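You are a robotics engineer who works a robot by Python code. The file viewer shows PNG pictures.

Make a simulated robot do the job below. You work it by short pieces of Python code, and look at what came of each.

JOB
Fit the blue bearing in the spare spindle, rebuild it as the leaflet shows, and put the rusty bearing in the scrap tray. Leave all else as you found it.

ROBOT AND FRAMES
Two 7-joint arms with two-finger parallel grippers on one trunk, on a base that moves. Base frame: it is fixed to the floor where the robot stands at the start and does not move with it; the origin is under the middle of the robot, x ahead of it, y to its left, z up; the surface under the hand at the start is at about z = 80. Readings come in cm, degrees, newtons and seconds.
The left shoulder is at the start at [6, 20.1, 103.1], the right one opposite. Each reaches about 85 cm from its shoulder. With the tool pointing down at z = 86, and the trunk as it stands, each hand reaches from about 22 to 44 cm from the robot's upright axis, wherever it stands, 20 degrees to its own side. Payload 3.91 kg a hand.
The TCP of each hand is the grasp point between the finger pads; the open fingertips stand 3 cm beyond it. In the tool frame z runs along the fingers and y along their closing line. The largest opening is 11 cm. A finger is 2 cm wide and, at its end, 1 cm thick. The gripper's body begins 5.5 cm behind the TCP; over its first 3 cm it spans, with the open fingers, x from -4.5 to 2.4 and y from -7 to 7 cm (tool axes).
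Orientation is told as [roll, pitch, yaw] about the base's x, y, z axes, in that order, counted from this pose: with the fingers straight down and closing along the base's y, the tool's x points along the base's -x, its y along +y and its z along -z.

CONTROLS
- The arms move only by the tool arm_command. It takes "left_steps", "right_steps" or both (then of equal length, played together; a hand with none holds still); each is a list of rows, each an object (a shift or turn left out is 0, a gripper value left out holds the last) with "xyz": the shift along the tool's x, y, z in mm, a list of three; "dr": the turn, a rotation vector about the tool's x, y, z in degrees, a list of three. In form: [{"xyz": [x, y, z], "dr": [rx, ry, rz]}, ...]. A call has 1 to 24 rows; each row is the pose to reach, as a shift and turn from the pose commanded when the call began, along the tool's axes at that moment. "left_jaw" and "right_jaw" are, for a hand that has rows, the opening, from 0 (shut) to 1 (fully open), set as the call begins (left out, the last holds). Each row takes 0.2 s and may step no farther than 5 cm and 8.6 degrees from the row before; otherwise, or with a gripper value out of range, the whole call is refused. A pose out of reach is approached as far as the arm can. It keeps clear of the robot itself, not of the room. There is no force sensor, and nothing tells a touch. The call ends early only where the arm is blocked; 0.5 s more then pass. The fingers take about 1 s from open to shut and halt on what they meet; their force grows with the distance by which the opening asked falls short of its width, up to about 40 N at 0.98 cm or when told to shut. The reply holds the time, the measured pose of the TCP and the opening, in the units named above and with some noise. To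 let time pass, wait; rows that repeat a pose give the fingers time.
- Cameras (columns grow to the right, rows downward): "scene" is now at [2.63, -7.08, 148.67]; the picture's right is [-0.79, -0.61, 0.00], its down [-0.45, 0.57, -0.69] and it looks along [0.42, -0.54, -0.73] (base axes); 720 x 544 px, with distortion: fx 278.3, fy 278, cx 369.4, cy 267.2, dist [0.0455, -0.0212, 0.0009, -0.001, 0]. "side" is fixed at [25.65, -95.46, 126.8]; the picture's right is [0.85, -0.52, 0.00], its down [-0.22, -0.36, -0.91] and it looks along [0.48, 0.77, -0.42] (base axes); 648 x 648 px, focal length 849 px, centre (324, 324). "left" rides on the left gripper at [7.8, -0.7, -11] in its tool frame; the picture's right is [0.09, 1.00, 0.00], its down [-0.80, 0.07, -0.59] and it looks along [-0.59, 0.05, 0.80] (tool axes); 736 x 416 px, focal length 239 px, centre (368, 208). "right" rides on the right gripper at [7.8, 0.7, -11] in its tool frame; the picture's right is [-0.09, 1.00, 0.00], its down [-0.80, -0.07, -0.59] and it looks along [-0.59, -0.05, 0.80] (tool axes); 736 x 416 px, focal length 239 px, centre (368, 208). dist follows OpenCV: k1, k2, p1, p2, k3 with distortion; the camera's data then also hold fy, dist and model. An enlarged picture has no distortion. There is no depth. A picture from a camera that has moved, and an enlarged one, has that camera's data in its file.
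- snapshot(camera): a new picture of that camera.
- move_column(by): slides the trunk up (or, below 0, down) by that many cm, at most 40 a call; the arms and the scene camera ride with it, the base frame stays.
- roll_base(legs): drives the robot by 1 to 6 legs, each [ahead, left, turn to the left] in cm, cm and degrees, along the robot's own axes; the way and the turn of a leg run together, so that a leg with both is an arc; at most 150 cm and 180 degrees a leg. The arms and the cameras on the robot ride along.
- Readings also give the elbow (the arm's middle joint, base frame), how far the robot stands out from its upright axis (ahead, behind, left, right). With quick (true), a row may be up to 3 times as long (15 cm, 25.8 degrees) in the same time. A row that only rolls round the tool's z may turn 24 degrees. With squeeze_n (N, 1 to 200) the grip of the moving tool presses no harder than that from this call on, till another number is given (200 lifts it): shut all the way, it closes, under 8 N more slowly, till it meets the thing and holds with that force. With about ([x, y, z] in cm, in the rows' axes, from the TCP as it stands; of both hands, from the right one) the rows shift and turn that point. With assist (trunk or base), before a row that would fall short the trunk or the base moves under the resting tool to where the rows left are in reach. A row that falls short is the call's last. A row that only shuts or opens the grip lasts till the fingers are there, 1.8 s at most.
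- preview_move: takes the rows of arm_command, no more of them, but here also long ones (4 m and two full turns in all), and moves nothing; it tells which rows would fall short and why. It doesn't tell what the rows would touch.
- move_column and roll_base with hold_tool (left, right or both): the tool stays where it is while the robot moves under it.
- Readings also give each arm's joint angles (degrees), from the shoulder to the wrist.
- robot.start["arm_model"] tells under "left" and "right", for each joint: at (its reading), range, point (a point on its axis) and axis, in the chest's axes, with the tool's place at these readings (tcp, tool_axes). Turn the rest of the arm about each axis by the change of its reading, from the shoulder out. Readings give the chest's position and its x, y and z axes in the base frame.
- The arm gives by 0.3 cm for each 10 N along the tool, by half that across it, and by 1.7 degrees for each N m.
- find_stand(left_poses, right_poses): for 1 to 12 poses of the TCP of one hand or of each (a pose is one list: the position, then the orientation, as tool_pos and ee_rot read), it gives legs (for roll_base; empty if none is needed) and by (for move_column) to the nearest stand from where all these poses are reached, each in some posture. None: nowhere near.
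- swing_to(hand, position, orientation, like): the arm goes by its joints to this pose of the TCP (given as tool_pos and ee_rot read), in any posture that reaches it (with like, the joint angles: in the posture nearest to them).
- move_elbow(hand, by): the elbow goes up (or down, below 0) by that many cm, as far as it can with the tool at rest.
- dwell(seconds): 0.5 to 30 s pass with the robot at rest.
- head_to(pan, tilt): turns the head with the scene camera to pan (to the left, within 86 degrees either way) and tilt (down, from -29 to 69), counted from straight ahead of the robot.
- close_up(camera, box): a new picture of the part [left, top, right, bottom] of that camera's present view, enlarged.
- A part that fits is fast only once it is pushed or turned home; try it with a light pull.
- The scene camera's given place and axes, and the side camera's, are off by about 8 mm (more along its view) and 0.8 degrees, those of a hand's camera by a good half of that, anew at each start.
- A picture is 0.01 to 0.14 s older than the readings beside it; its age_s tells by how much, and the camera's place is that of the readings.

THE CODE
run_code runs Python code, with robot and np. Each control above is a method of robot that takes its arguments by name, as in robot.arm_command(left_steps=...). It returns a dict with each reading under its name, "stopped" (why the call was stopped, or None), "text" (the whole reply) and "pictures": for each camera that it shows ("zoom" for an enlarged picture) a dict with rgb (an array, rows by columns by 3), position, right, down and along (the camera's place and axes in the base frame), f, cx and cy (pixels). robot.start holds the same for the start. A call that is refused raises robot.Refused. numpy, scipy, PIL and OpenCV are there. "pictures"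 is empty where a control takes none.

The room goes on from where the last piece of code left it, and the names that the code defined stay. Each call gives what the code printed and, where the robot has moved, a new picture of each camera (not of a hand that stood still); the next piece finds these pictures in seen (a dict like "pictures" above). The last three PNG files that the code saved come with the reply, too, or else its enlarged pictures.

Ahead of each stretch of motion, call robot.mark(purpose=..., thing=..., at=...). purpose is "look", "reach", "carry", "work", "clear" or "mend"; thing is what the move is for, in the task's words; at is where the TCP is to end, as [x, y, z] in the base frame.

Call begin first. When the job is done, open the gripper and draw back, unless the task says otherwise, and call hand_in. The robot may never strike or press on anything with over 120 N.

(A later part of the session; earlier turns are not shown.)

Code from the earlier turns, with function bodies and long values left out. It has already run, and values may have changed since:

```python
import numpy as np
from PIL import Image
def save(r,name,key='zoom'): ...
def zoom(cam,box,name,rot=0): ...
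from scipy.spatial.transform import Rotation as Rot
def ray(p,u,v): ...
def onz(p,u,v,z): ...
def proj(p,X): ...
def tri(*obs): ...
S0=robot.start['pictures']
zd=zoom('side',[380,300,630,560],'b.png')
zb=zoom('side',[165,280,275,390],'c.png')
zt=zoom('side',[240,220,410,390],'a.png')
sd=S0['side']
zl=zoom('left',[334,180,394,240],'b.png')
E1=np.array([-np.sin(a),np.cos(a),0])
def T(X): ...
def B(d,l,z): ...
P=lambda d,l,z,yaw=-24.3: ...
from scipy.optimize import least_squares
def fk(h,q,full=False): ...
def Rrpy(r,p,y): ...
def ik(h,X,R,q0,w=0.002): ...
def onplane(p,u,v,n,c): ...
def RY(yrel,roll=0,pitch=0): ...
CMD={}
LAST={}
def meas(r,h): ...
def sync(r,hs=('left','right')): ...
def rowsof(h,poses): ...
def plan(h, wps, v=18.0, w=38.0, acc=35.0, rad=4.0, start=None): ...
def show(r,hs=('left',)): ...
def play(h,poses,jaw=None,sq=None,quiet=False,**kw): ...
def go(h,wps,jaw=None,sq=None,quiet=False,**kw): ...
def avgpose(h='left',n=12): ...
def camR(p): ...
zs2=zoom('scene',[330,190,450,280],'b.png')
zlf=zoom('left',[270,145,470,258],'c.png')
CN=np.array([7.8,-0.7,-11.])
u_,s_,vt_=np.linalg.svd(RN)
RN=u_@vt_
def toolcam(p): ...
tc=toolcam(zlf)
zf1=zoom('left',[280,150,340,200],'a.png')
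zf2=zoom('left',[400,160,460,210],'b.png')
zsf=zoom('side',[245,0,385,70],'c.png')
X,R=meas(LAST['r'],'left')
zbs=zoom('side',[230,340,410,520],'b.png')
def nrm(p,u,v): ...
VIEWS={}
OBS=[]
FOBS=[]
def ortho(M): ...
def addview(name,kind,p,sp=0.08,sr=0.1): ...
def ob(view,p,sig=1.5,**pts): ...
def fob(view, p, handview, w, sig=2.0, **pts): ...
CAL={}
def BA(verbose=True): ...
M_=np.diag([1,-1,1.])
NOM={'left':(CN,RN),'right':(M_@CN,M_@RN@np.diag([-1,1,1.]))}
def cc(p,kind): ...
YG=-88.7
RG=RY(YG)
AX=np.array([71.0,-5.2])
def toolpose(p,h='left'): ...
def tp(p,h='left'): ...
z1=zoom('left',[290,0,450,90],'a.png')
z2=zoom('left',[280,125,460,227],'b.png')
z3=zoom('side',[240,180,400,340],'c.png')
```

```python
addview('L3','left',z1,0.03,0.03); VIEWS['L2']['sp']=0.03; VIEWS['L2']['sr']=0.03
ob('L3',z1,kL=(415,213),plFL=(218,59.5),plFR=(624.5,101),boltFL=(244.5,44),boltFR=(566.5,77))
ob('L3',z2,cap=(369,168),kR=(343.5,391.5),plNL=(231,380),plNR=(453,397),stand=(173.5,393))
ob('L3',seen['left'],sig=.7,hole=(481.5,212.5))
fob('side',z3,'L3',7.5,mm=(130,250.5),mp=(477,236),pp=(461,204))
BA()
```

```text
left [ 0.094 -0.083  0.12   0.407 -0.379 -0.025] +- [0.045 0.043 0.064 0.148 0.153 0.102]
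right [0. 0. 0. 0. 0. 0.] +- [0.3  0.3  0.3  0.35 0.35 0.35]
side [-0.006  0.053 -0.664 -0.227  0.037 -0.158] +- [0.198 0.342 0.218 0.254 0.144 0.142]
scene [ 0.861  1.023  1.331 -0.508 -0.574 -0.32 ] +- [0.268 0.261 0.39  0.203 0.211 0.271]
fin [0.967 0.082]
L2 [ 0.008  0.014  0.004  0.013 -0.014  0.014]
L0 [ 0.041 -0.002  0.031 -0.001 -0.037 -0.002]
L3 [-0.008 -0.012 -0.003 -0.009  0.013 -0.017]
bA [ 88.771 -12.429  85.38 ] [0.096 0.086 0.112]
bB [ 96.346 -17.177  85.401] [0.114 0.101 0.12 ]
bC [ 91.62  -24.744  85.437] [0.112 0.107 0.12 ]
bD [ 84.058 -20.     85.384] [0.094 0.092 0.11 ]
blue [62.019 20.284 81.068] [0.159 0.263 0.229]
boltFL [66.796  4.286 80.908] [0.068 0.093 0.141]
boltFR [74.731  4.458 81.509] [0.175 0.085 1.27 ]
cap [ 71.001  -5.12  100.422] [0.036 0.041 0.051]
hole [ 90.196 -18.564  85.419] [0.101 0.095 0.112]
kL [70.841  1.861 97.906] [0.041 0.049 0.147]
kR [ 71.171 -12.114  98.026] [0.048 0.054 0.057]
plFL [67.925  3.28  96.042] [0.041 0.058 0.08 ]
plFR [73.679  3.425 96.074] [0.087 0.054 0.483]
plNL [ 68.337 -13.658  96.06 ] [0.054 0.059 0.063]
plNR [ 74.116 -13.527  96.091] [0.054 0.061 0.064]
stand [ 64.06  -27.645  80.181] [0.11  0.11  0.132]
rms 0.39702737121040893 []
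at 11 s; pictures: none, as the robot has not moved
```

```python
PAIRS=[]
_play=play
def play(h,poses,jaw=None,sq=None,quiet=False,**kw):
    r=_play(h,poses,jaw,sq,True,**kw)
    p=r['pictures'].get(h) or robot.snapshot(camera=h)['pictures'][h]
    X,R=meas(r,h); PAIRS.append((h,R.T@(p['position']-X),ortho(R.T@camR(p))))
    Xc,Rc=toolpose(p,h); LAST[h]=(Xc,Rc); LAST['pic'+h]=p
    if not quiet:
        print(f"{h} t={r['time_s']} cmd{T(CMD[h][0])} cam{T(Xc)} err{T(Xc-CMD[h][0])} rerr{T(Rot.from_matrix(Rc@CMD[h][1].T).as_rotvec(degrees=True))} w={r[h+'_grip_width']} elb{T(r[h+'_elbow'])} q={r[h+'_joint angles']} cz={r['chest position'][2]}")
    return r
def grip(h,jaw,sq=None,n=1,**k): return play(h,[CMD[h]]*n,jaw,sq,**k)
AX=np.array([71.0,-5.12]); OFF=np.array([0.075,0.17])
r=go('left',[(B(*(AX+OFF),100.2),RG)],v=10)
r=grip('left',0,20)
z3=zoom('side',[240,200,400,360],'c.png'); z2=zoom('left',[270,130,470,245],'b.png')
```

```text
left t=12.6 cmd[ 71.075  -4.95  100.2  ] cam[ 71.03   -4.96  100.294] err[-0.045 -0.01   0.094] rerr[ 0.015  0.297 -0.154] w=7.5 elb[ 54.013  16.894 135.66 ] q=[-9.6, 45.4, 8.9, 82.5, -29.1, 61.8, -36.5] cz=112.02
left t=13.9 cmd[ 71.075  -4.95  100.2  ] cam[ 70.903  -5.01  100.312] err[-0.172 -0.06   0.112] rerr[ 0.204  0.002 -0.099] w=5.74 elb[ 54.065  17.071 135.83 ] q=[-9.8, 45.3, 8.7, 82.8, -29.3, 61.6, -36.1] cz=112.02
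at 14 s; pictures: scene, left, side, c.png, b.png
```

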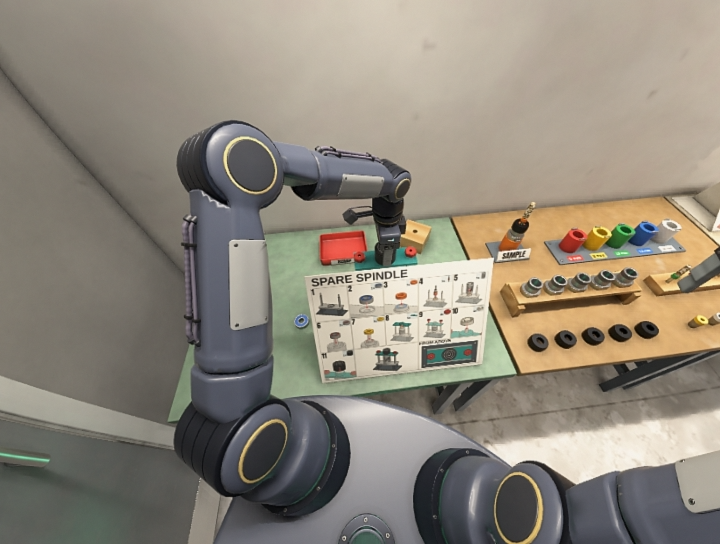

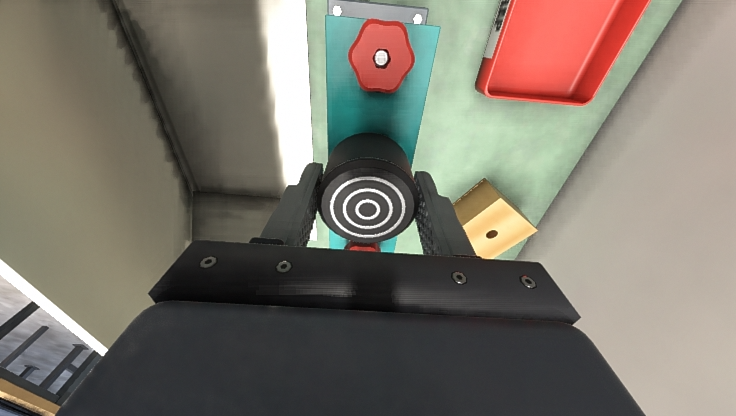

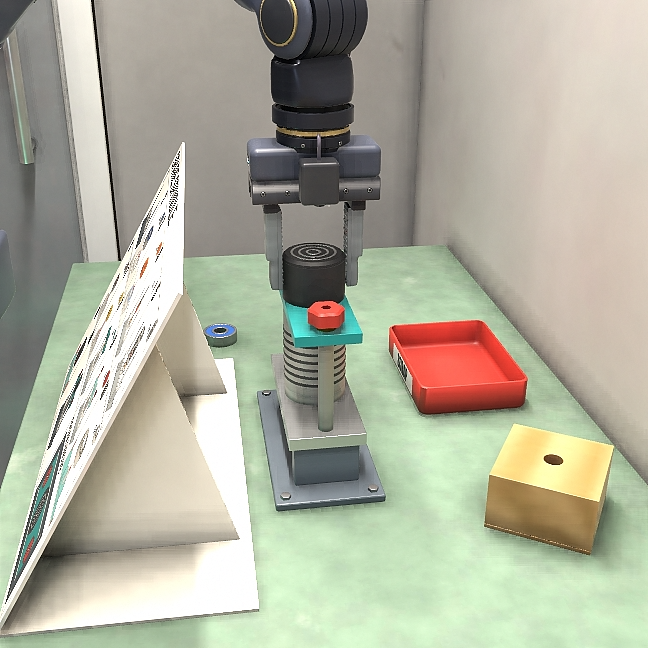

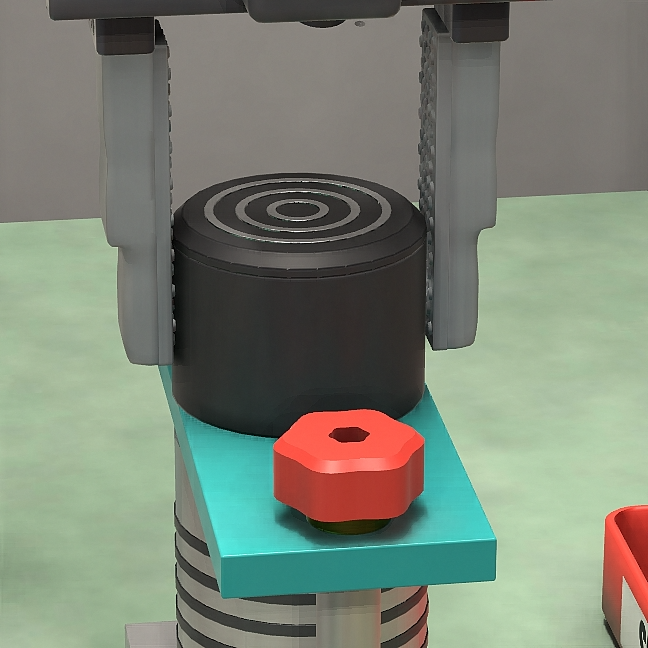

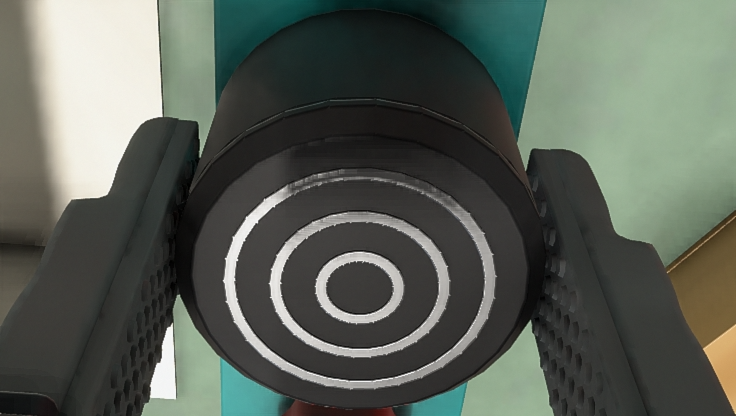

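```python
REC={}
REC['cap']=dict(pick=CMD['left'],cam=LAST['left'],w=5.74)
zcap_hold=z2
robot.mark(purpose='carry',thing='black cap',at=list(B(70,36,84)))
r=go('left',[(B(*(AX+OFF),101.5),RG)],v=3)
z3=zoom('side',[240,200,400,360],'c.png'); z2=zoom('left',[270,130,470,245],'b.png')
```

```text
left t=14.8 cmd[ 71.075  -4.95  101.5  ] cam[ 70.97   -5.051 101.463] err[-0.105 -0.101 -0.037] rerr[ 0.226 -0.239 -0.096] w=5.74 elb[ 53.531  17.038 136.25 ] q=[-10.2, 44.3, 9.0, 82.0, -28.9, 63.4, -36.5] cz=112.02
at 15 s; pictures: scene, left, side, c.png, b.png
```

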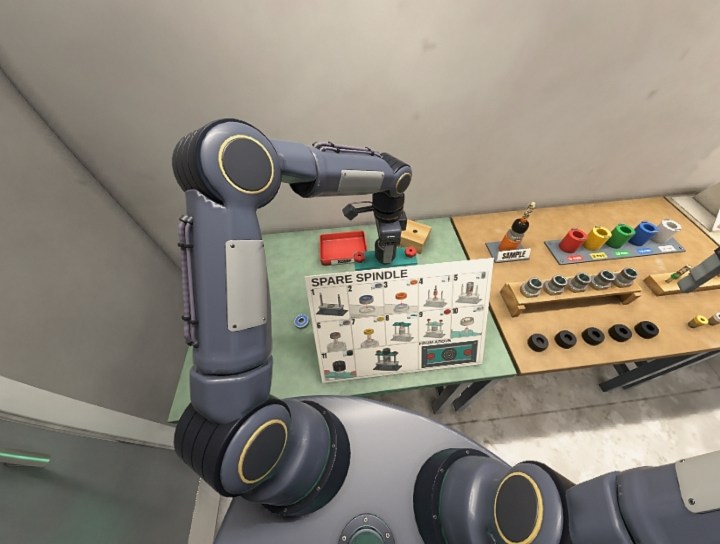

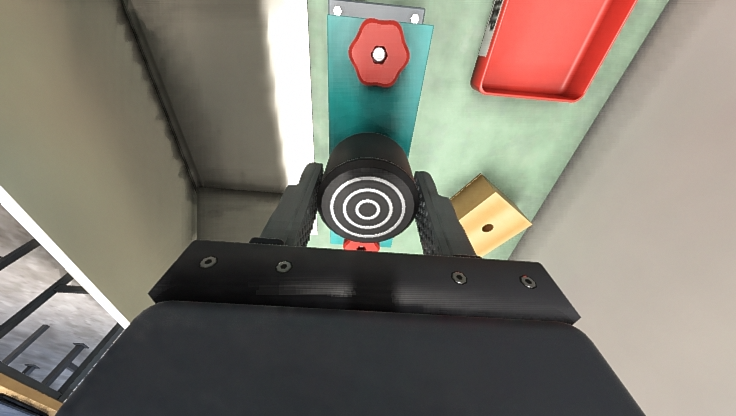

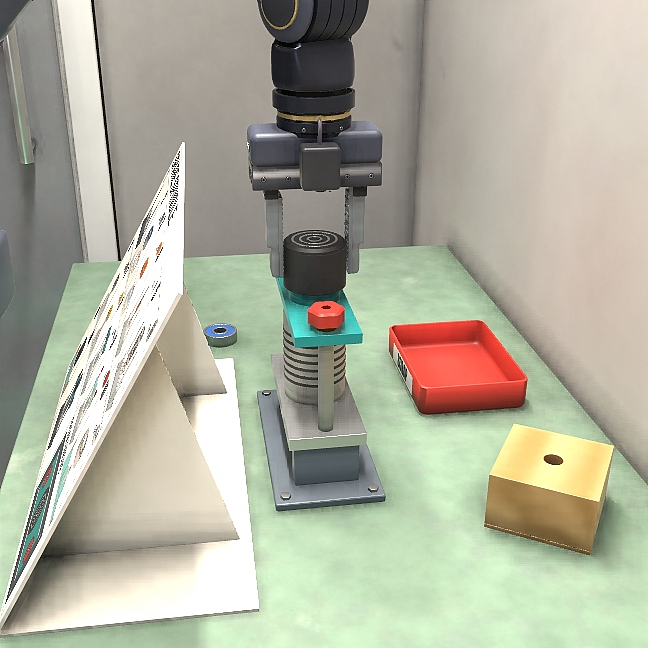

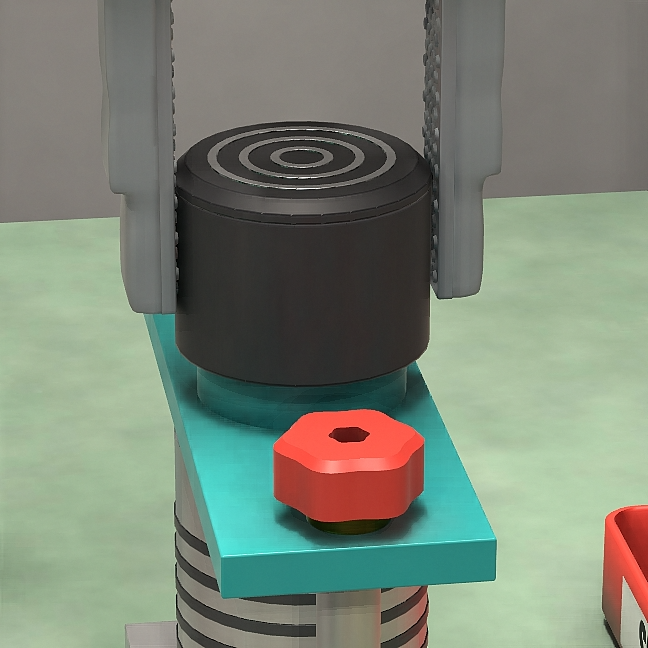

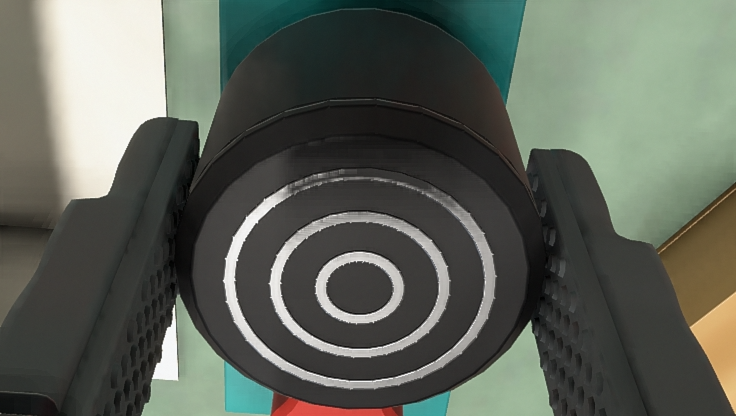

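```python
def circ_z(p,u,v,c,r):
    # height of the point on the near side of an upright cylinder (centre c in T, radius r) seen at pixel u,v
    o,d=ray(p,u,v); o=T(o); d=T(d); a_=d[0]**2+d[1]**2; b_=2*((o[:2]-c)@d[:2]); c_=((o[:2]-c)**2).sum()-r*r
    t=(-b_-np.sqrt(b_*b_-4*a_*c_))/(2*a_); return o+t*d
s3=cc(z3,'side'); print(circ_z(s3,301,386,AX,2.87), T(onplane(s3,301.5,157,E1,AX[1])))
SPOT=dict(cap=(70,37),fan=(70,30),kL=(61.5,34),kR=(61.5,28),plate=(80,33),yel=(70,24),red=(79.5,20),hous=(88.5,22),ora=(79,14.5))
def carry_out(name,zplace,zup,R=RG,slow=5,h='left',lift=1.5,vl=8):
    p=T(CMD[h][0]); s=SPOT[name]
    robot.mark(purpose='carry',thing=name,at=list(B(*s,zplace)))
    lm=9.; f=(lm-p[1])/(s[1]-p[1])
    return go(h,[(B(p[0],p[1],zup-lift),None,vl),(B(p[0],p[1],zup+1),None),(B(p[0]+(s[0]-p[0])*f,lm,zup+1),R),(B(*s,zplace+7),R),(B(*s,zplace+1.2),R),(B(*s,zplace),R,slow)])
robot.mark(purpose='carry',thing='black cap',at=list(B(*SPOT['cap'],84.3)))
r=go('left',[(B(*(AX+OFF),104.5),RG,7),(B(*(AX+OFF),107.5),RG),(B(70.7,10,107),RG),(B(*SPOT['cap'],91),RG),(B(*SPOT['cap'],85.5),RG),(B(*SPOT['cap'],84.4),RG,4)])
z3=zoom('side',[250,215,380,345],'c.png'); z2=zoom('left',[270,110,470,245],'b.png'); z1=zoom('scene',[335,215,445,295],'a.png')
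```

```text
[70.66  -7.97  97.381] [ 71.016  -5.12  101.684]
left t=19.9 cmd[70.  37.  84.4] cam[69.963 36.811 84.371] err[-0.037 -0.189 -0.029] rerr[ 0.148 -0.075 -0.068] w=5.74 elb[ 53.088  36.489 131.31 ] q=[41.4, 39.9, -1.7, 97.0, -26.4, 31.9, -90.1] cz=112.07
at 20 s; pictures: scene, left, side, c.png, b.png, a.png
```

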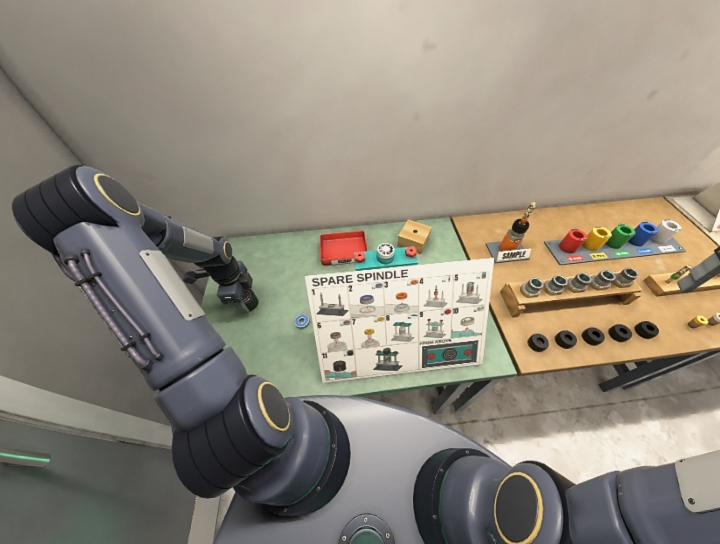

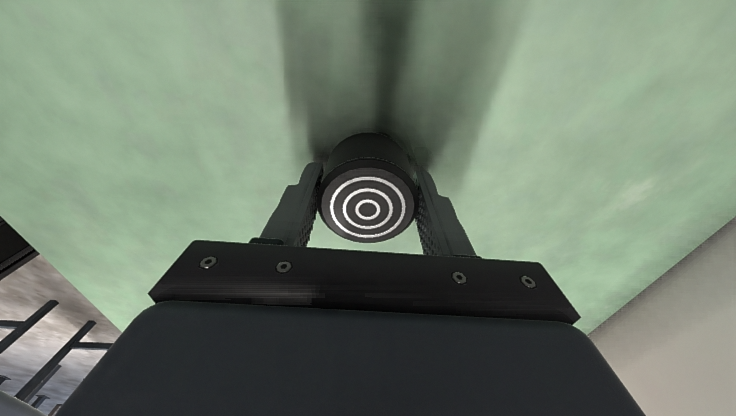

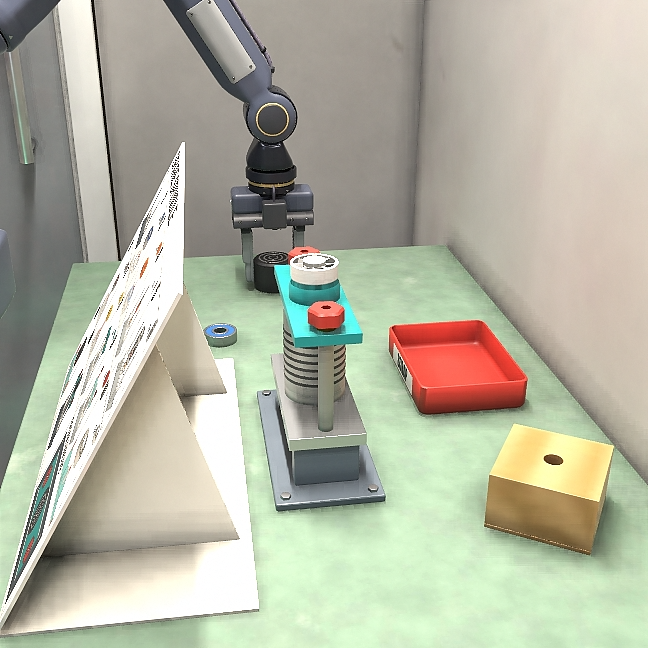

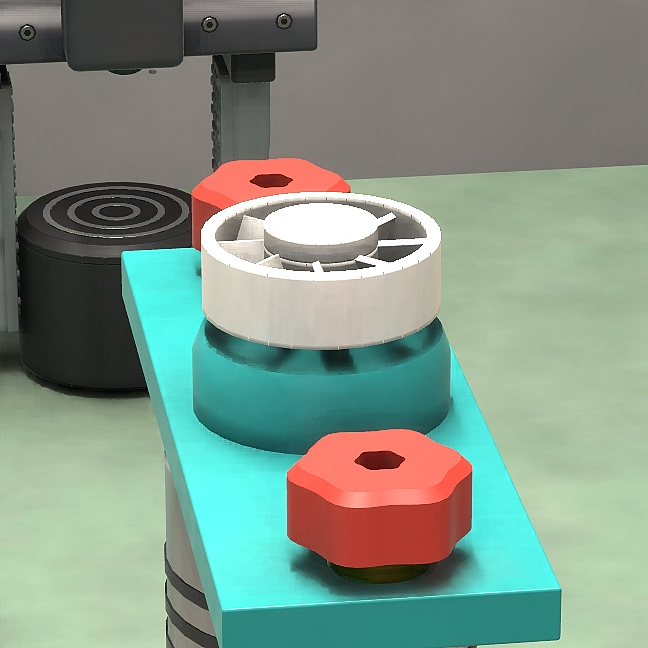

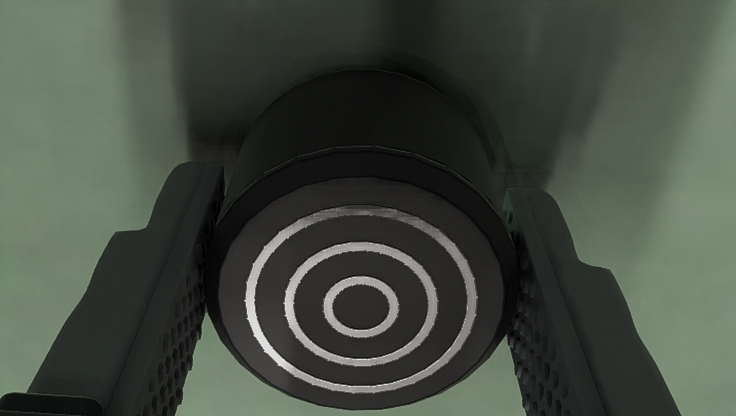

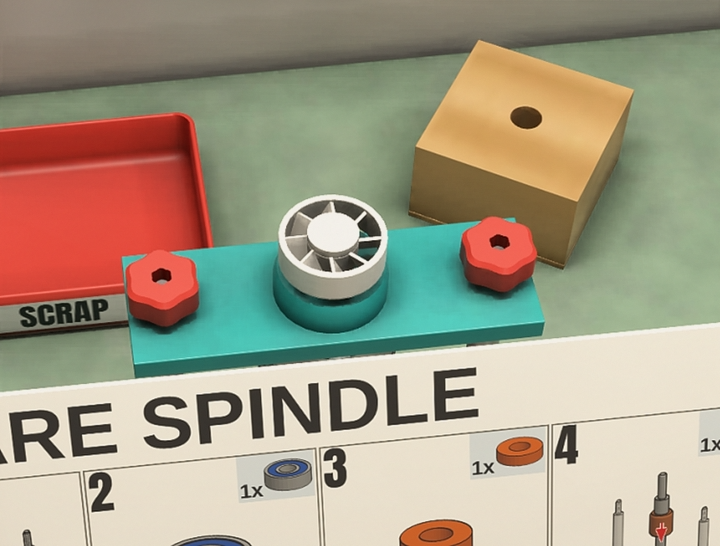

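```python
s3=cc(z3,'side'); c1=cc(z1,'scene')
print('cap top',T(onplane(s3,120,211,E1,36.9)))
X,e=tri((s3,321,223),(c1,333,233)); print('fan hub top',T(X),e)
print('fan rim top',circ_z(s3,321,279,AX,2.13),'bottom',circ_z(s3,321,349,AX,2.13),'dia',(441-202)/s3['f']*((B(*AX,99)-s3['position'])@s3['along']))
print('boss dia',(452-192)/s3['f']*((B(*AX,97)-s3['position'])@s3['along']),circ_z(s3,321,389,AX,2.35))
print('knob top',circ_z(s3,380,505,np.array([71.17,-12.11]),1.5),circ_z(s3,380,566,np.array([71.17,-12.11]),1.5),circ_z(s3,380,583,np.array([71.17,-12.11]),.9))
za=zoom('side',[225,220,335,330],'a.png')
r=go('left',[(B(*SPOT['cap'],84.1),RG)],v=3)
zb_=zoom('side',[225,220,335,330],'b.png')
robot.mark(purpose='clear',thing='black cap',at=list(B(*SPOT['cap'],92)))
r=grip('left',7.3)
REC['cap']['put']=CMD['left']
zc=zoom('side',[225,220,335,330],'c.png'); REC['cap']['pic']=robot.close_up(camera='left',box=[270,110,470,245])['pictures']['zoom']
```

```text
cap top [70.128 36.9   84.324]
fan hub top [70.971 -5.148 99.652] [0.04, 0.04]
fan rim top [70.757 -7.236 99.413] bottom [70.755 -7.236 98.066] dia 4.378325385185825
boss dia 4.815022619883533 [70.727 -7.454 97.379]
knob top [ 70.992 -13.599  97.853] [ 70.996 -13.6    96.731] [ 71.076 -13.005  96.128]
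left t=20.5 cmd[70.  37.  84.1] cam[69.959 36.841 84.058] err[-0.041 -0.159 -0.042] rerr[ 0.171 -0.05  -0.13 ] w=5.74 elb[ 53.166  36.875 131.13 ] q=[41.5, 40.2, -1.8, 96.9, -26.5, 31.6, -90.1] cz=112.07
left t=21.0 cmd[70.  37.  84.1] cam[69.964 36.917 84.087] err[-0.036 -0.083 -0.013] rerr[ 0.235  0.054 -0.065] w=7.37 elb[ 53.644  36.422 131.23 ] q=[41.5, 40.3, -1.8, 96.9, -26.5, 31.6, -90.1] cz=112.07
at 21 s; pictures: scene, left, side, a.png, b.png, c.png
```

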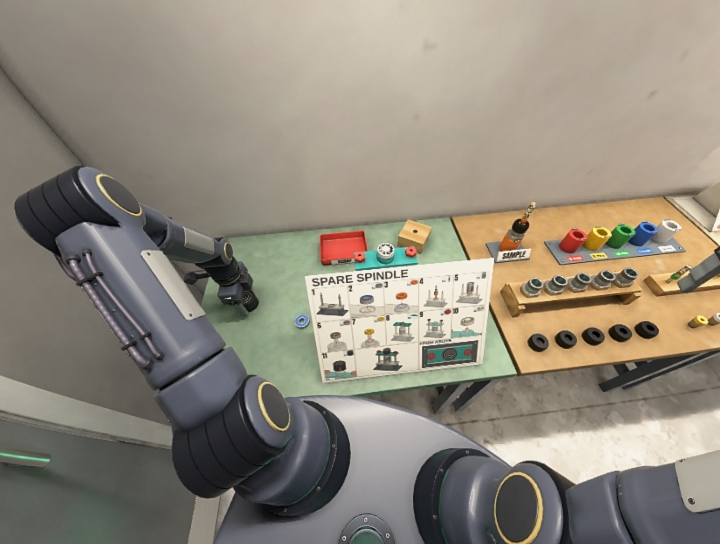

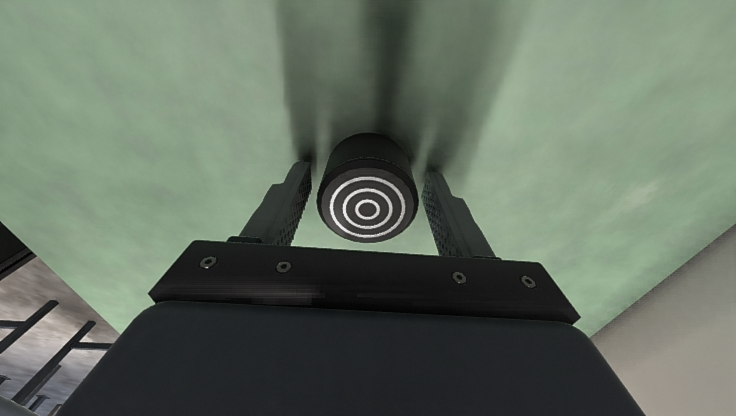

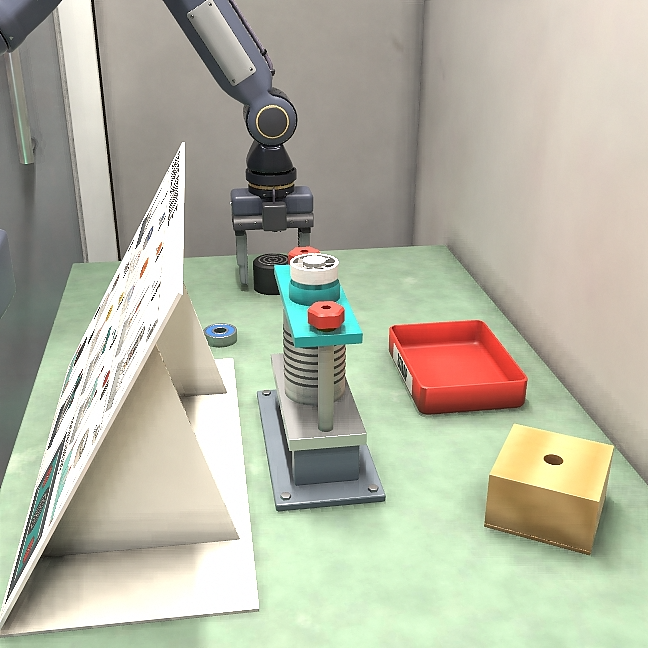

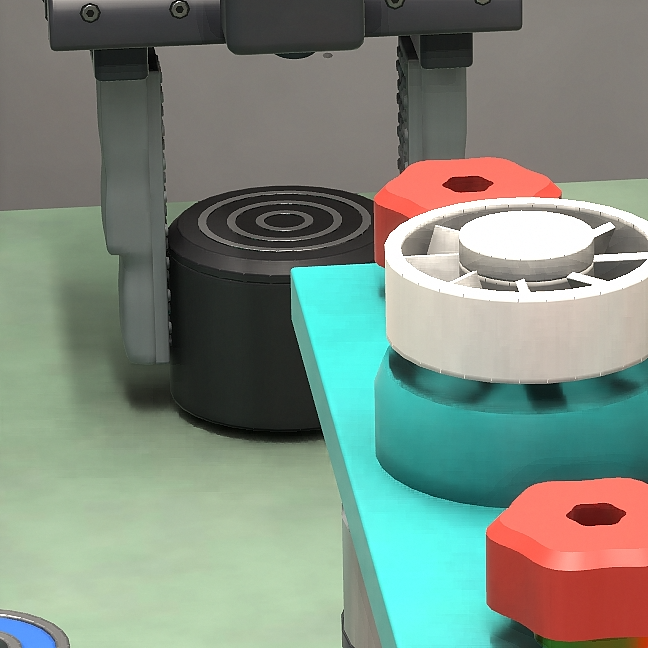

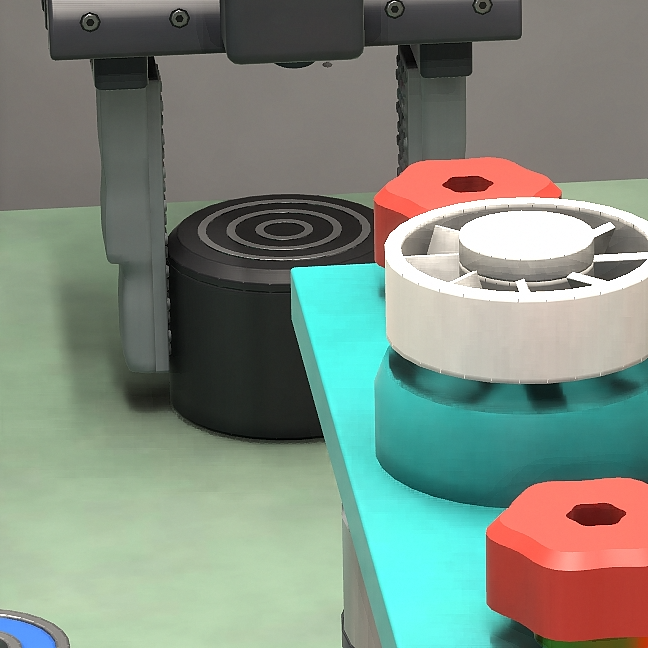

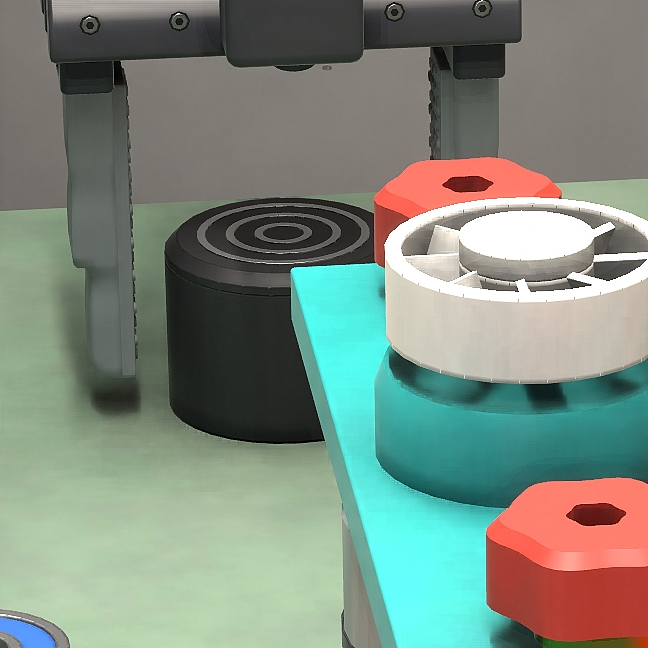

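```python
from scipy.ndimage import map_coordinates, gaussian_filter
from PIL import ImageDraw
def tcam(p,h='left'):
    # calibrated hand camera expressed in the tool frame
    cn,rn=NOM[h]; t,dR=CAL[h]; R=rn@dR
    return dict(position=cn+rn@t,right=R[:,0],down=R[:,1],along=R[:,2],f=p['f'],cx=p['cx'],cy=p['cy'],rgb=p['rgb'])
def fitcircle(p,c,r,z,band=0.15,sign=0,ang=(0,360),fixr=False,n=120,draw=None,it=3,ch=None):
    # circle in the plane z of the camera's frame (base or tool)
    im=p['rgb'].astype(float); c=np.array(c,float)
    ims=[gaussian_filter(im[...,k],1.) for k in range(3)]
    th=np.radians(np.linspace(ang[0],ang[1],n,endpoint=False))
    for i in range(it):
        rr=np.linspace(r-band,r+band,61); pts=[];ws=[]
        for t in th:
            X=np.c_[c[0]+rr*np.cos(t),c[1]+rr*np.sin(t),np.full(61,z)]; uv=proj(p,X)
            if uv.min()<1 or uv[:,0].max()>im.shape[1]-2 or uv[:,1].max()>im.shape[0]-2: continue
            g=np.array([np.gradient(map_coordinates(I,[uv[:,1]-.5,uv[:,0]-.5],order=1)) for I in ims])
            s=np.linalg.norm(g,axis=0) if sign==0 else sign*(g.sum(0) if ch is None else np.array(ch)@g)
            k=int(np.argmax(s[1:-1]))+1; dk=np.clip(.5*(s[k-1]-s[k+1])/(s[k-1]-2*s[k]+s[k+1]-1e-9),-1,1)
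            q=rr[k]+dk*(rr[1]-rr[0]); pts.append([c[0]+q*np.cos(t),c[1]+q*np.sin(t)]); ws.append(s[k])
        pts=np.array(pts); r0=r
        s=least_squares(lambda x:np.linalg.norm(pts-x[:2],axis=1)-(r0 if fixr else x[2]),[*c,r],loss='cauchy',f_scale=0.012)
        c=s.x[:2]; r=r0 if fixr else s.x[2]; band=max(band*.6,0.05)
    if draw is not None:
        d=ImageDraw.Draw(draw)
        for u,v in proj(p,np.c_[pts,np.full(len(pts),z)]): d.point((u,v),fill=(255,0,255)); d.point((u+1,v),fill=(255,0,255))
        u,v=proj(p,[*c,z]); d.line((u-4,v,u+4,v),fill=(0,255,0)); d.line((u,v-4,u,v+4),fill=(0,255,0))
    return c,r,float(np.median(np.abs(s.fun)))
tc=tcam(zcap_hold)
for zz in (-0.22,-0.12):
  print('cap in tool',onz(tc,359.5,287.5,zz))
print(fitcircle(tc,(0.1,0),1.0,-0.15,band=.3,sign=1),fitcircle(tc,(0.1,0),1.85,-0.15,band=.25,sign=-1))
addview('L4','left',REC['cap']['pic'],0.06,0.12); addview('L5','left',zcap_hold,0.06,0.12)
for v in ('L2','L3'): VIEWS[v]['sp']=0.06; VIEWS[v]['sr']=0.12
def back_to(c,z,zup,R=RG,jaw=None,zclear=None,h='left',slow=8):
    p=T(CMD[h][0]); lm=9.; f=(lm-p[1])/(c[1]-p[1])
    return go(h,[(B(p[0],p[1],zclear or p[2]+8),None),(B(p[0]+(c[0]-p[0])*f,lm,zup),R),(B(*c,zup),R),(B(*c,z+2.),R),(B(*c,z),R,slow)],jaw=jaw)
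robot.mark(purpose='reach',thing='fan',at=list(B(*AX,101.2)))
r=back_to(AX+[0.06,0.1],101.2,107,jaw=7.0,zclear=93)
z3=zoom('side',[255,215,375,335],'c.png'); z2=zoom('left',[290,130,450,220],'b.png'); z1=zoom('left',[310,0,470,100],'a.png')
```

```text
cap in tool [-0.024 -0.018 -0.22 ]
cap in tool [-0.098 -0.012 -0.12 ]
(array([-0.1 , -0.01]), np.float64(1.2159521587883175), 0.002030517869210824) (array([-0.106,  0.118]), np.float64(1.9827566365267604), 0.025264985805648066)
left t=26.2 cmd[ 71.06  -5.02 101.2 ] cam[ 70.98   -5.111 101.243] err[-0.08  -0.091  0.043] rerr[ 0.189  0.095 -0.127] w=6.99 elb[ 53.946  16.995 135.97 ] q=[-10.3, 44.7, 8.5, 81.8, -28.6, 63.1, -36.7] cz=112.04
at 26 s; pictures: scene, left, side, c.png, b.png, a.png
```

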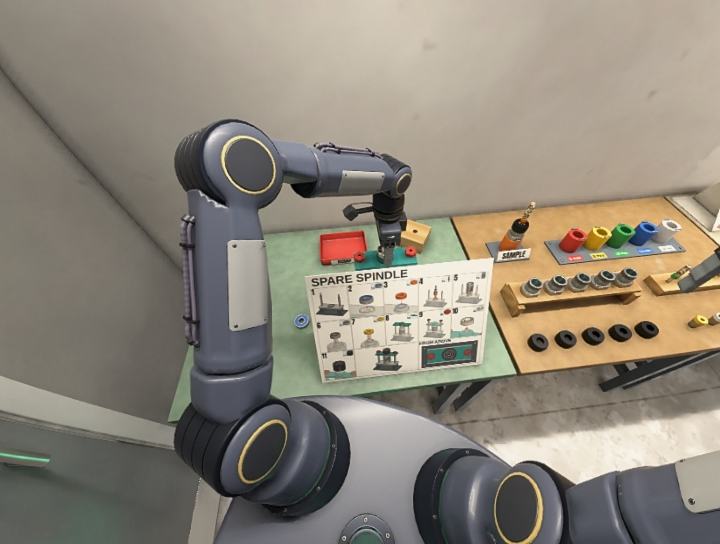

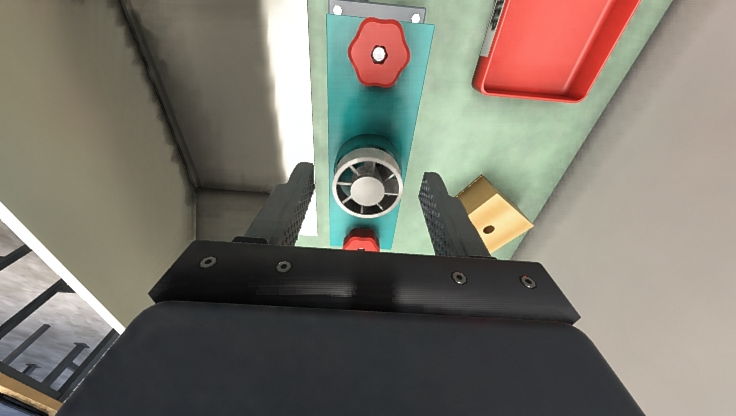

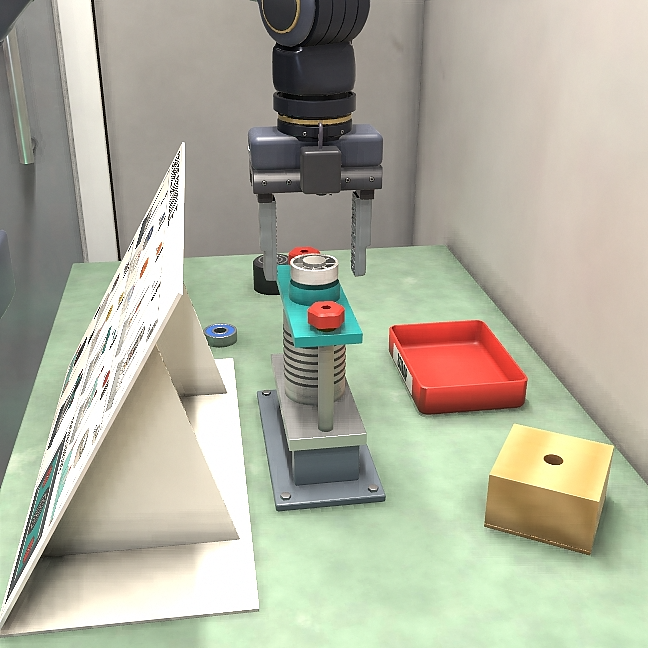

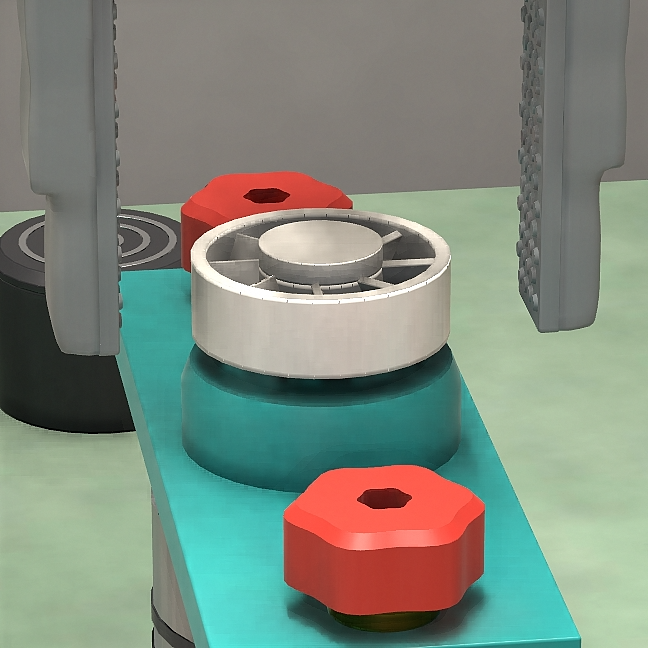

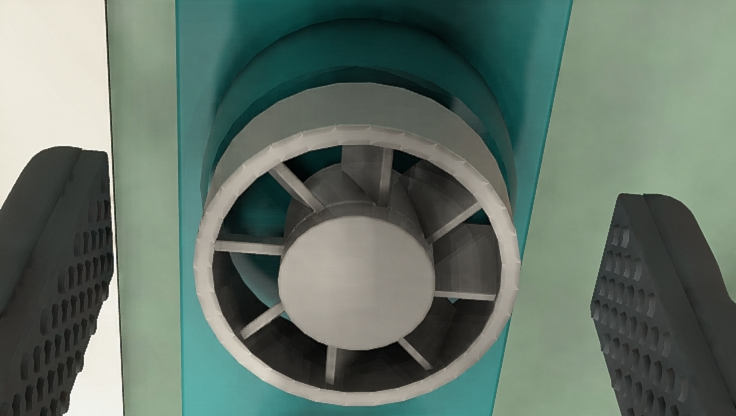

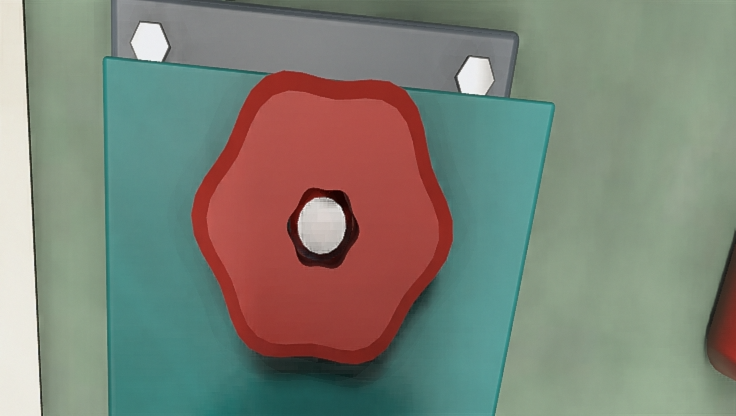

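```python
addview('L6','left',z1,0.06,0.12)
ob('L6',z1,kL=(323,228),plFL=(103.5,57),plFR=(555,103.5),boltFL=(150.5,42.5),boltFR=(475,76))
ob('L6',z2,fanhub=(356,283)); ob('side',z3,fanhub=(320.5,242),kL=(265,195)); ob('sc2',c1 if False else dict(seen['scene']),sig=.7,fanhub=(385.9,248.4)) if False else None
ob('L6',seen['left'],sig=.6,hole=(488.5,229.7))
fob('side',z3,'L6',7.0,mm=(119,355),mp=(538,332),pp=(519,289))
fob('L6',z2,'L6',7.0,pm=(108,152),mm=(114,272),pp=(619,193.5),mp=(590,306))
ob('side',zc,capT=(282,233)); 
pc=REC['cap']['pic']; c_,r_,e_=fitcircle(tcam(pc),(-0.1,0),1.2,-0.15,band=.2,sign=1); u,v=proj(tcam(pc),[*c_,-0.15]); ob('L4',pc,capT=(u,v))
BA()
tc=tcam(z2); im=Image.fromarray(z2['rgb'])
print(fitcircle(tc,(0,0),1.05,101.2-99.65,band=.15,ang=(90,270),draw=im),fitcircle(tc,(0,0),1.95,101.2-99.45,band=.12,sign=1,draw=im)); im.save('a.png')
```

```text
left [ 0.13  -0.129  0.136  0.26  -0.498 -0.057] +- [0.05  0.054 0.07  0.187 0.169 0.088]
right [-0. -0. -0.  0.  0.  0.] +- [0.3  0.3  0.3  0.35 0.35 0.35]
side [-0.15  -0.068 -0.621 -0.309  0.114 -0.065] +- [0.149 0.341 0.279 0.249 0.093 0.154]
scene [ 0.786  0.95   1.333 -0.572 -0.517 -0.268] +- [0.27  0.271 0.415 0.209 0.211 0.253]
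fin [0.965 0.072]
L2 [-0.001  0.033  0.012  0.071 -0.058  0.042]
L0 [ 0.007 -0.     0.005 -0.    -0.006 -0.   ]
L3 [-0.004  0.01  -0.001  0.004  0.075 -0.085]
L4 [ 0.002 -0.001  0.    -0.001 -0.002  0.001]
L5 [-0.  0. -0.  0.  0.  0.]
L6 [ 0.008 -0.036 -0.004 -0.021  0.011  0.02 ]
bA [ 88.705 -12.45   85.377] [0.109 0.095 0.117]
bB [ 96.275 -17.201  85.388] [0.129 0.114 0.129]
bC [ 91.541 -24.758  85.441] [0.123 0.125 0.131]
bD [ 83.985 -20.011  85.398] [0.104 0.106 0.118]
blue [62.026 20.241 81.08 ] [0.144 0.265 0.23 ]
boltFL [66.753  4.245 80.938] [0.072 0.105 0.14 ]
boltFR [74.729  4.442 80.892] [0.162 0.096 1.1  ]
cap [ 70.971  -5.111 100.428] [0.046 0.05  0.053]
capT [69.971 36.679 84.031] [0.079 0.136 0.175]
fanhub [70.964 -5.1   99.669] [0.047 0.052 0.05 ]
hole [ 90.114 -18.591  85.428] [0.112 0.108 0.12 ]
kL [70.802  1.864 97.974] [0.046 0.056 0.065]
kR [ 71.126 -12.106  98.045] [0.058 0.063 0.062]
plFL [67.898  3.271 96.054] [0.045 0.067 0.077]
plFR [73.642  3.408 96.068] [0.081 0.062 0.35 ]
plNL [ 68.288 -13.651  96.089] [0.065 0.068 0.068]
plNR [ 74.063 -13.525  96.11 ] [0.064 0.07  0.069]
stand [ 63.981 -27.651  80.261] [0.124 0.124 0.146]
rms 0.37051769038136895 []
(array([ 0.002, -0.033]), np.float64(1.043704214939462), 0.0035069024021172623) (array([ 0.007, -0.032]), np.float64(1.9423828318968468), 0.004061482607891964)
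at 26 s; pictures: a.png
```

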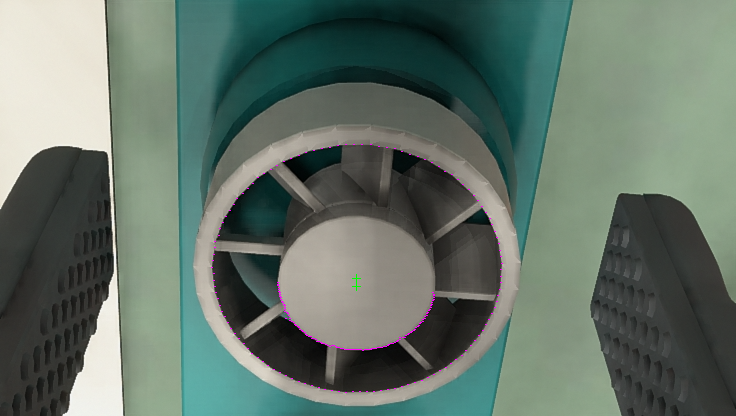

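```python
r=grip('left',0,15)
REC['fan']=dict(pick=CMD['left'],cam=LAST['left'],w=r['left_grip_width'])
REC['fan']['hold']=zoom('left',[290,130,450,220],'a.png')
robot.mark(purpose='carry',thing='fan',at=list(B(*SPOT['fan'],83.2)))
p=T(CMD['left'][0])
r=go('left',[(B(p[0],p[1],104.5),RG)],v=4)
z3=zoom('side',[255,195,375,315],'c.png'); z2=zoom('left',[290,110,450,220],'b.png')
```

```text
left t=28.9 cmd[ 71.06  -5.02 101.2 ] cam[ 70.987  -4.896 101.168] err[-0.073  0.124 -0.032] rerr[-0.072  0.099 -0.079] w=4.35 elb[ 54.211  17.356 135.96 ] q=[-10.1, 44.5, 8.6, 82.1, -28.4, 62.7, -36.9] cz=112.05
left t=31.1 cmd[ 71.06  -5.02 104.5 ] cam[ 71.075  -5.033 104.521] err[ 0.015 -0.013  0.021] rerr[ 0.146 -0.066 -0.179] w=4.35 elb[ 52.699  17.398 137.09 ] q=[-11.3, 42.1, 9.2, 80.0, -27.5, 67.5, -37.5] cz=112.04
at 31 s; pictures: scene, left, side, a.png, c.png, b.png
```

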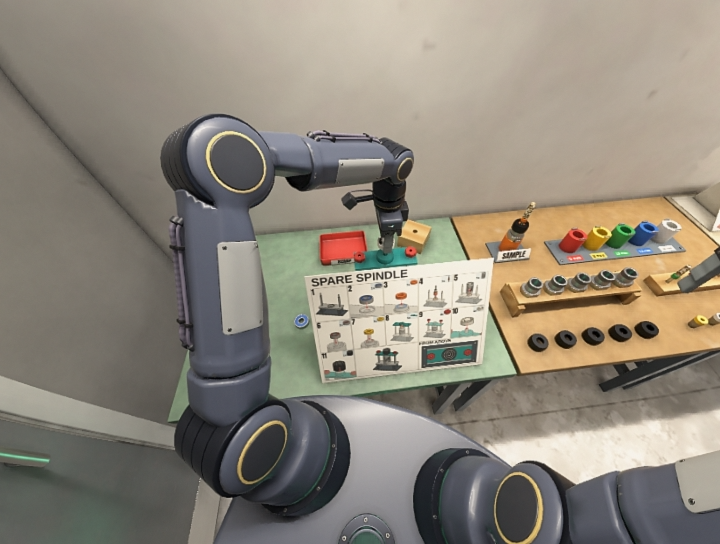

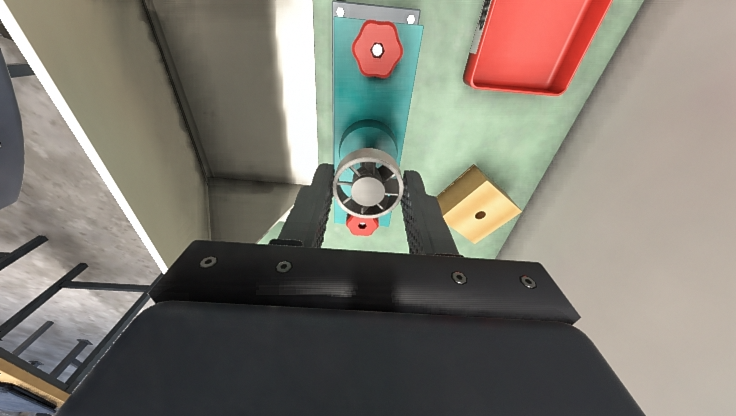

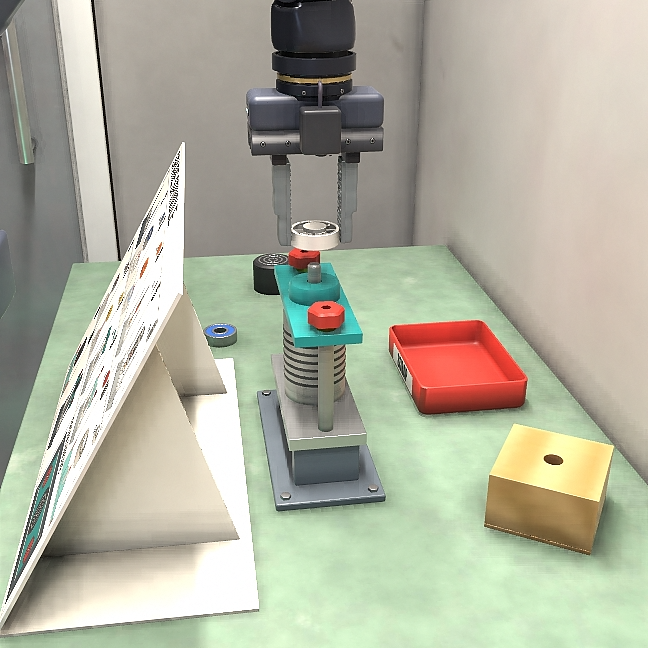

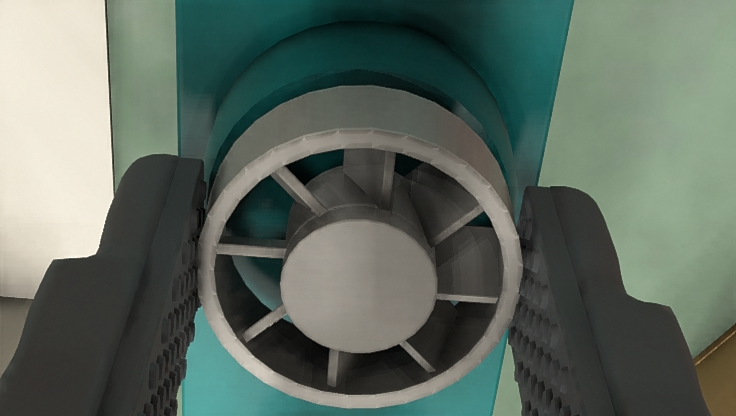

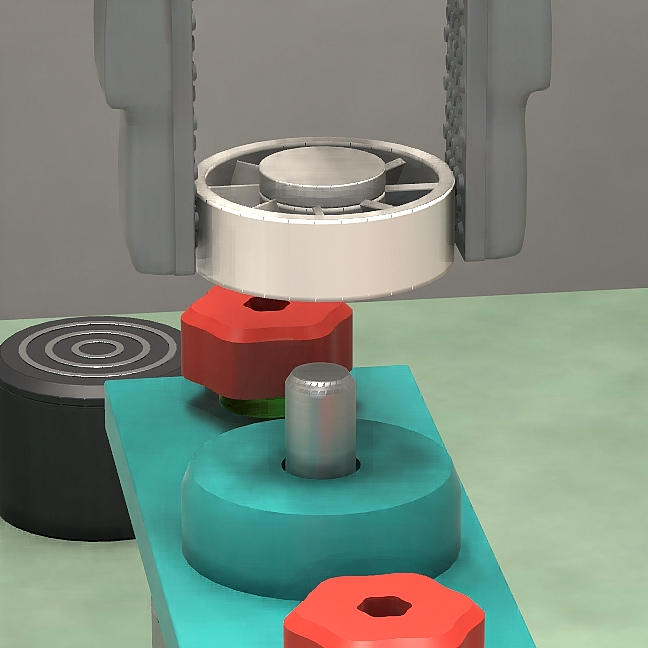

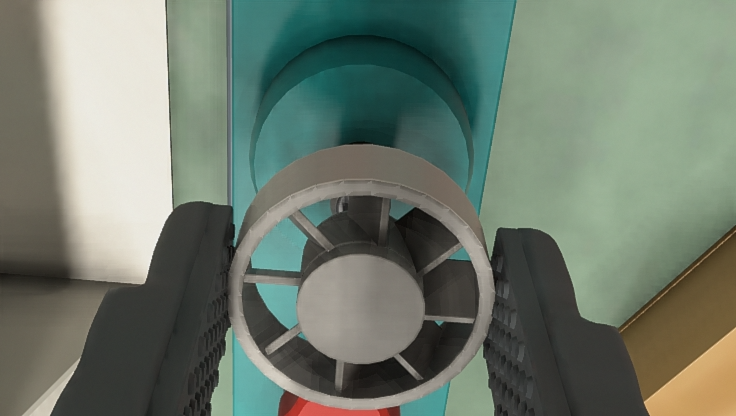

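```python
s3=cc(z3,'side'); AX=np.array([70.97,-5.11])
print('shaft tip',T(onplane(s3,320.5,373,E1,AX[1])),'boss top',T(onplane(s3,321,465,E1,AX[1])))
s=SPOT['fan']
r=go('left',[(B(70.7,8,105),RG),(B(*s,90),RG),(B(*s,84.4),RG),(B(*s,83.2),RG,4)])
z2=zoom('left',[290,130,450,220],'a.png'); za=zoom('side',[225,230,335,340],'b.png')
robot.mark(purpose='clear',thing='fan',at=list(B(*s,90)))
r=grip('left',5.8)
REC['fan']['put']=CMD['left']; REC['fan']['pic']=zoom('left',[290,130,450,220],'c.png')
```

```text
shaft tip [70.974 -5.11  99.259] boss top [70.978 -5.11  97.584]
left t=35.5 cmd[70.  30.  83.2] cam[69.746 29.895 83.142] err[-0.254 -0.105 -0.058] rerr[ 0.06   0.012 -0.156] w=4.35 elb[ 54.849  33.389 131.25 ] q=[32.8, 42.4, -2.5, 101.5, -32.5, 28.3, -75.5] cz=112.02
left t=36.8 cmd[70.  30.  83.2] cam[69.934 29.827 83.146] err[-0.066 -0.173 -0.054] rerr[ 0.115 -0.094 -0.151] w=5.84 elb[ 55.156  33.221 131.48 ] q=[32.8, 42.5, -2.5, 101.2, -32.5, 28.5, -75.5] cz=112.02
at 37 s; pictures: scene, left, side, a.png, b.png, c.png
```

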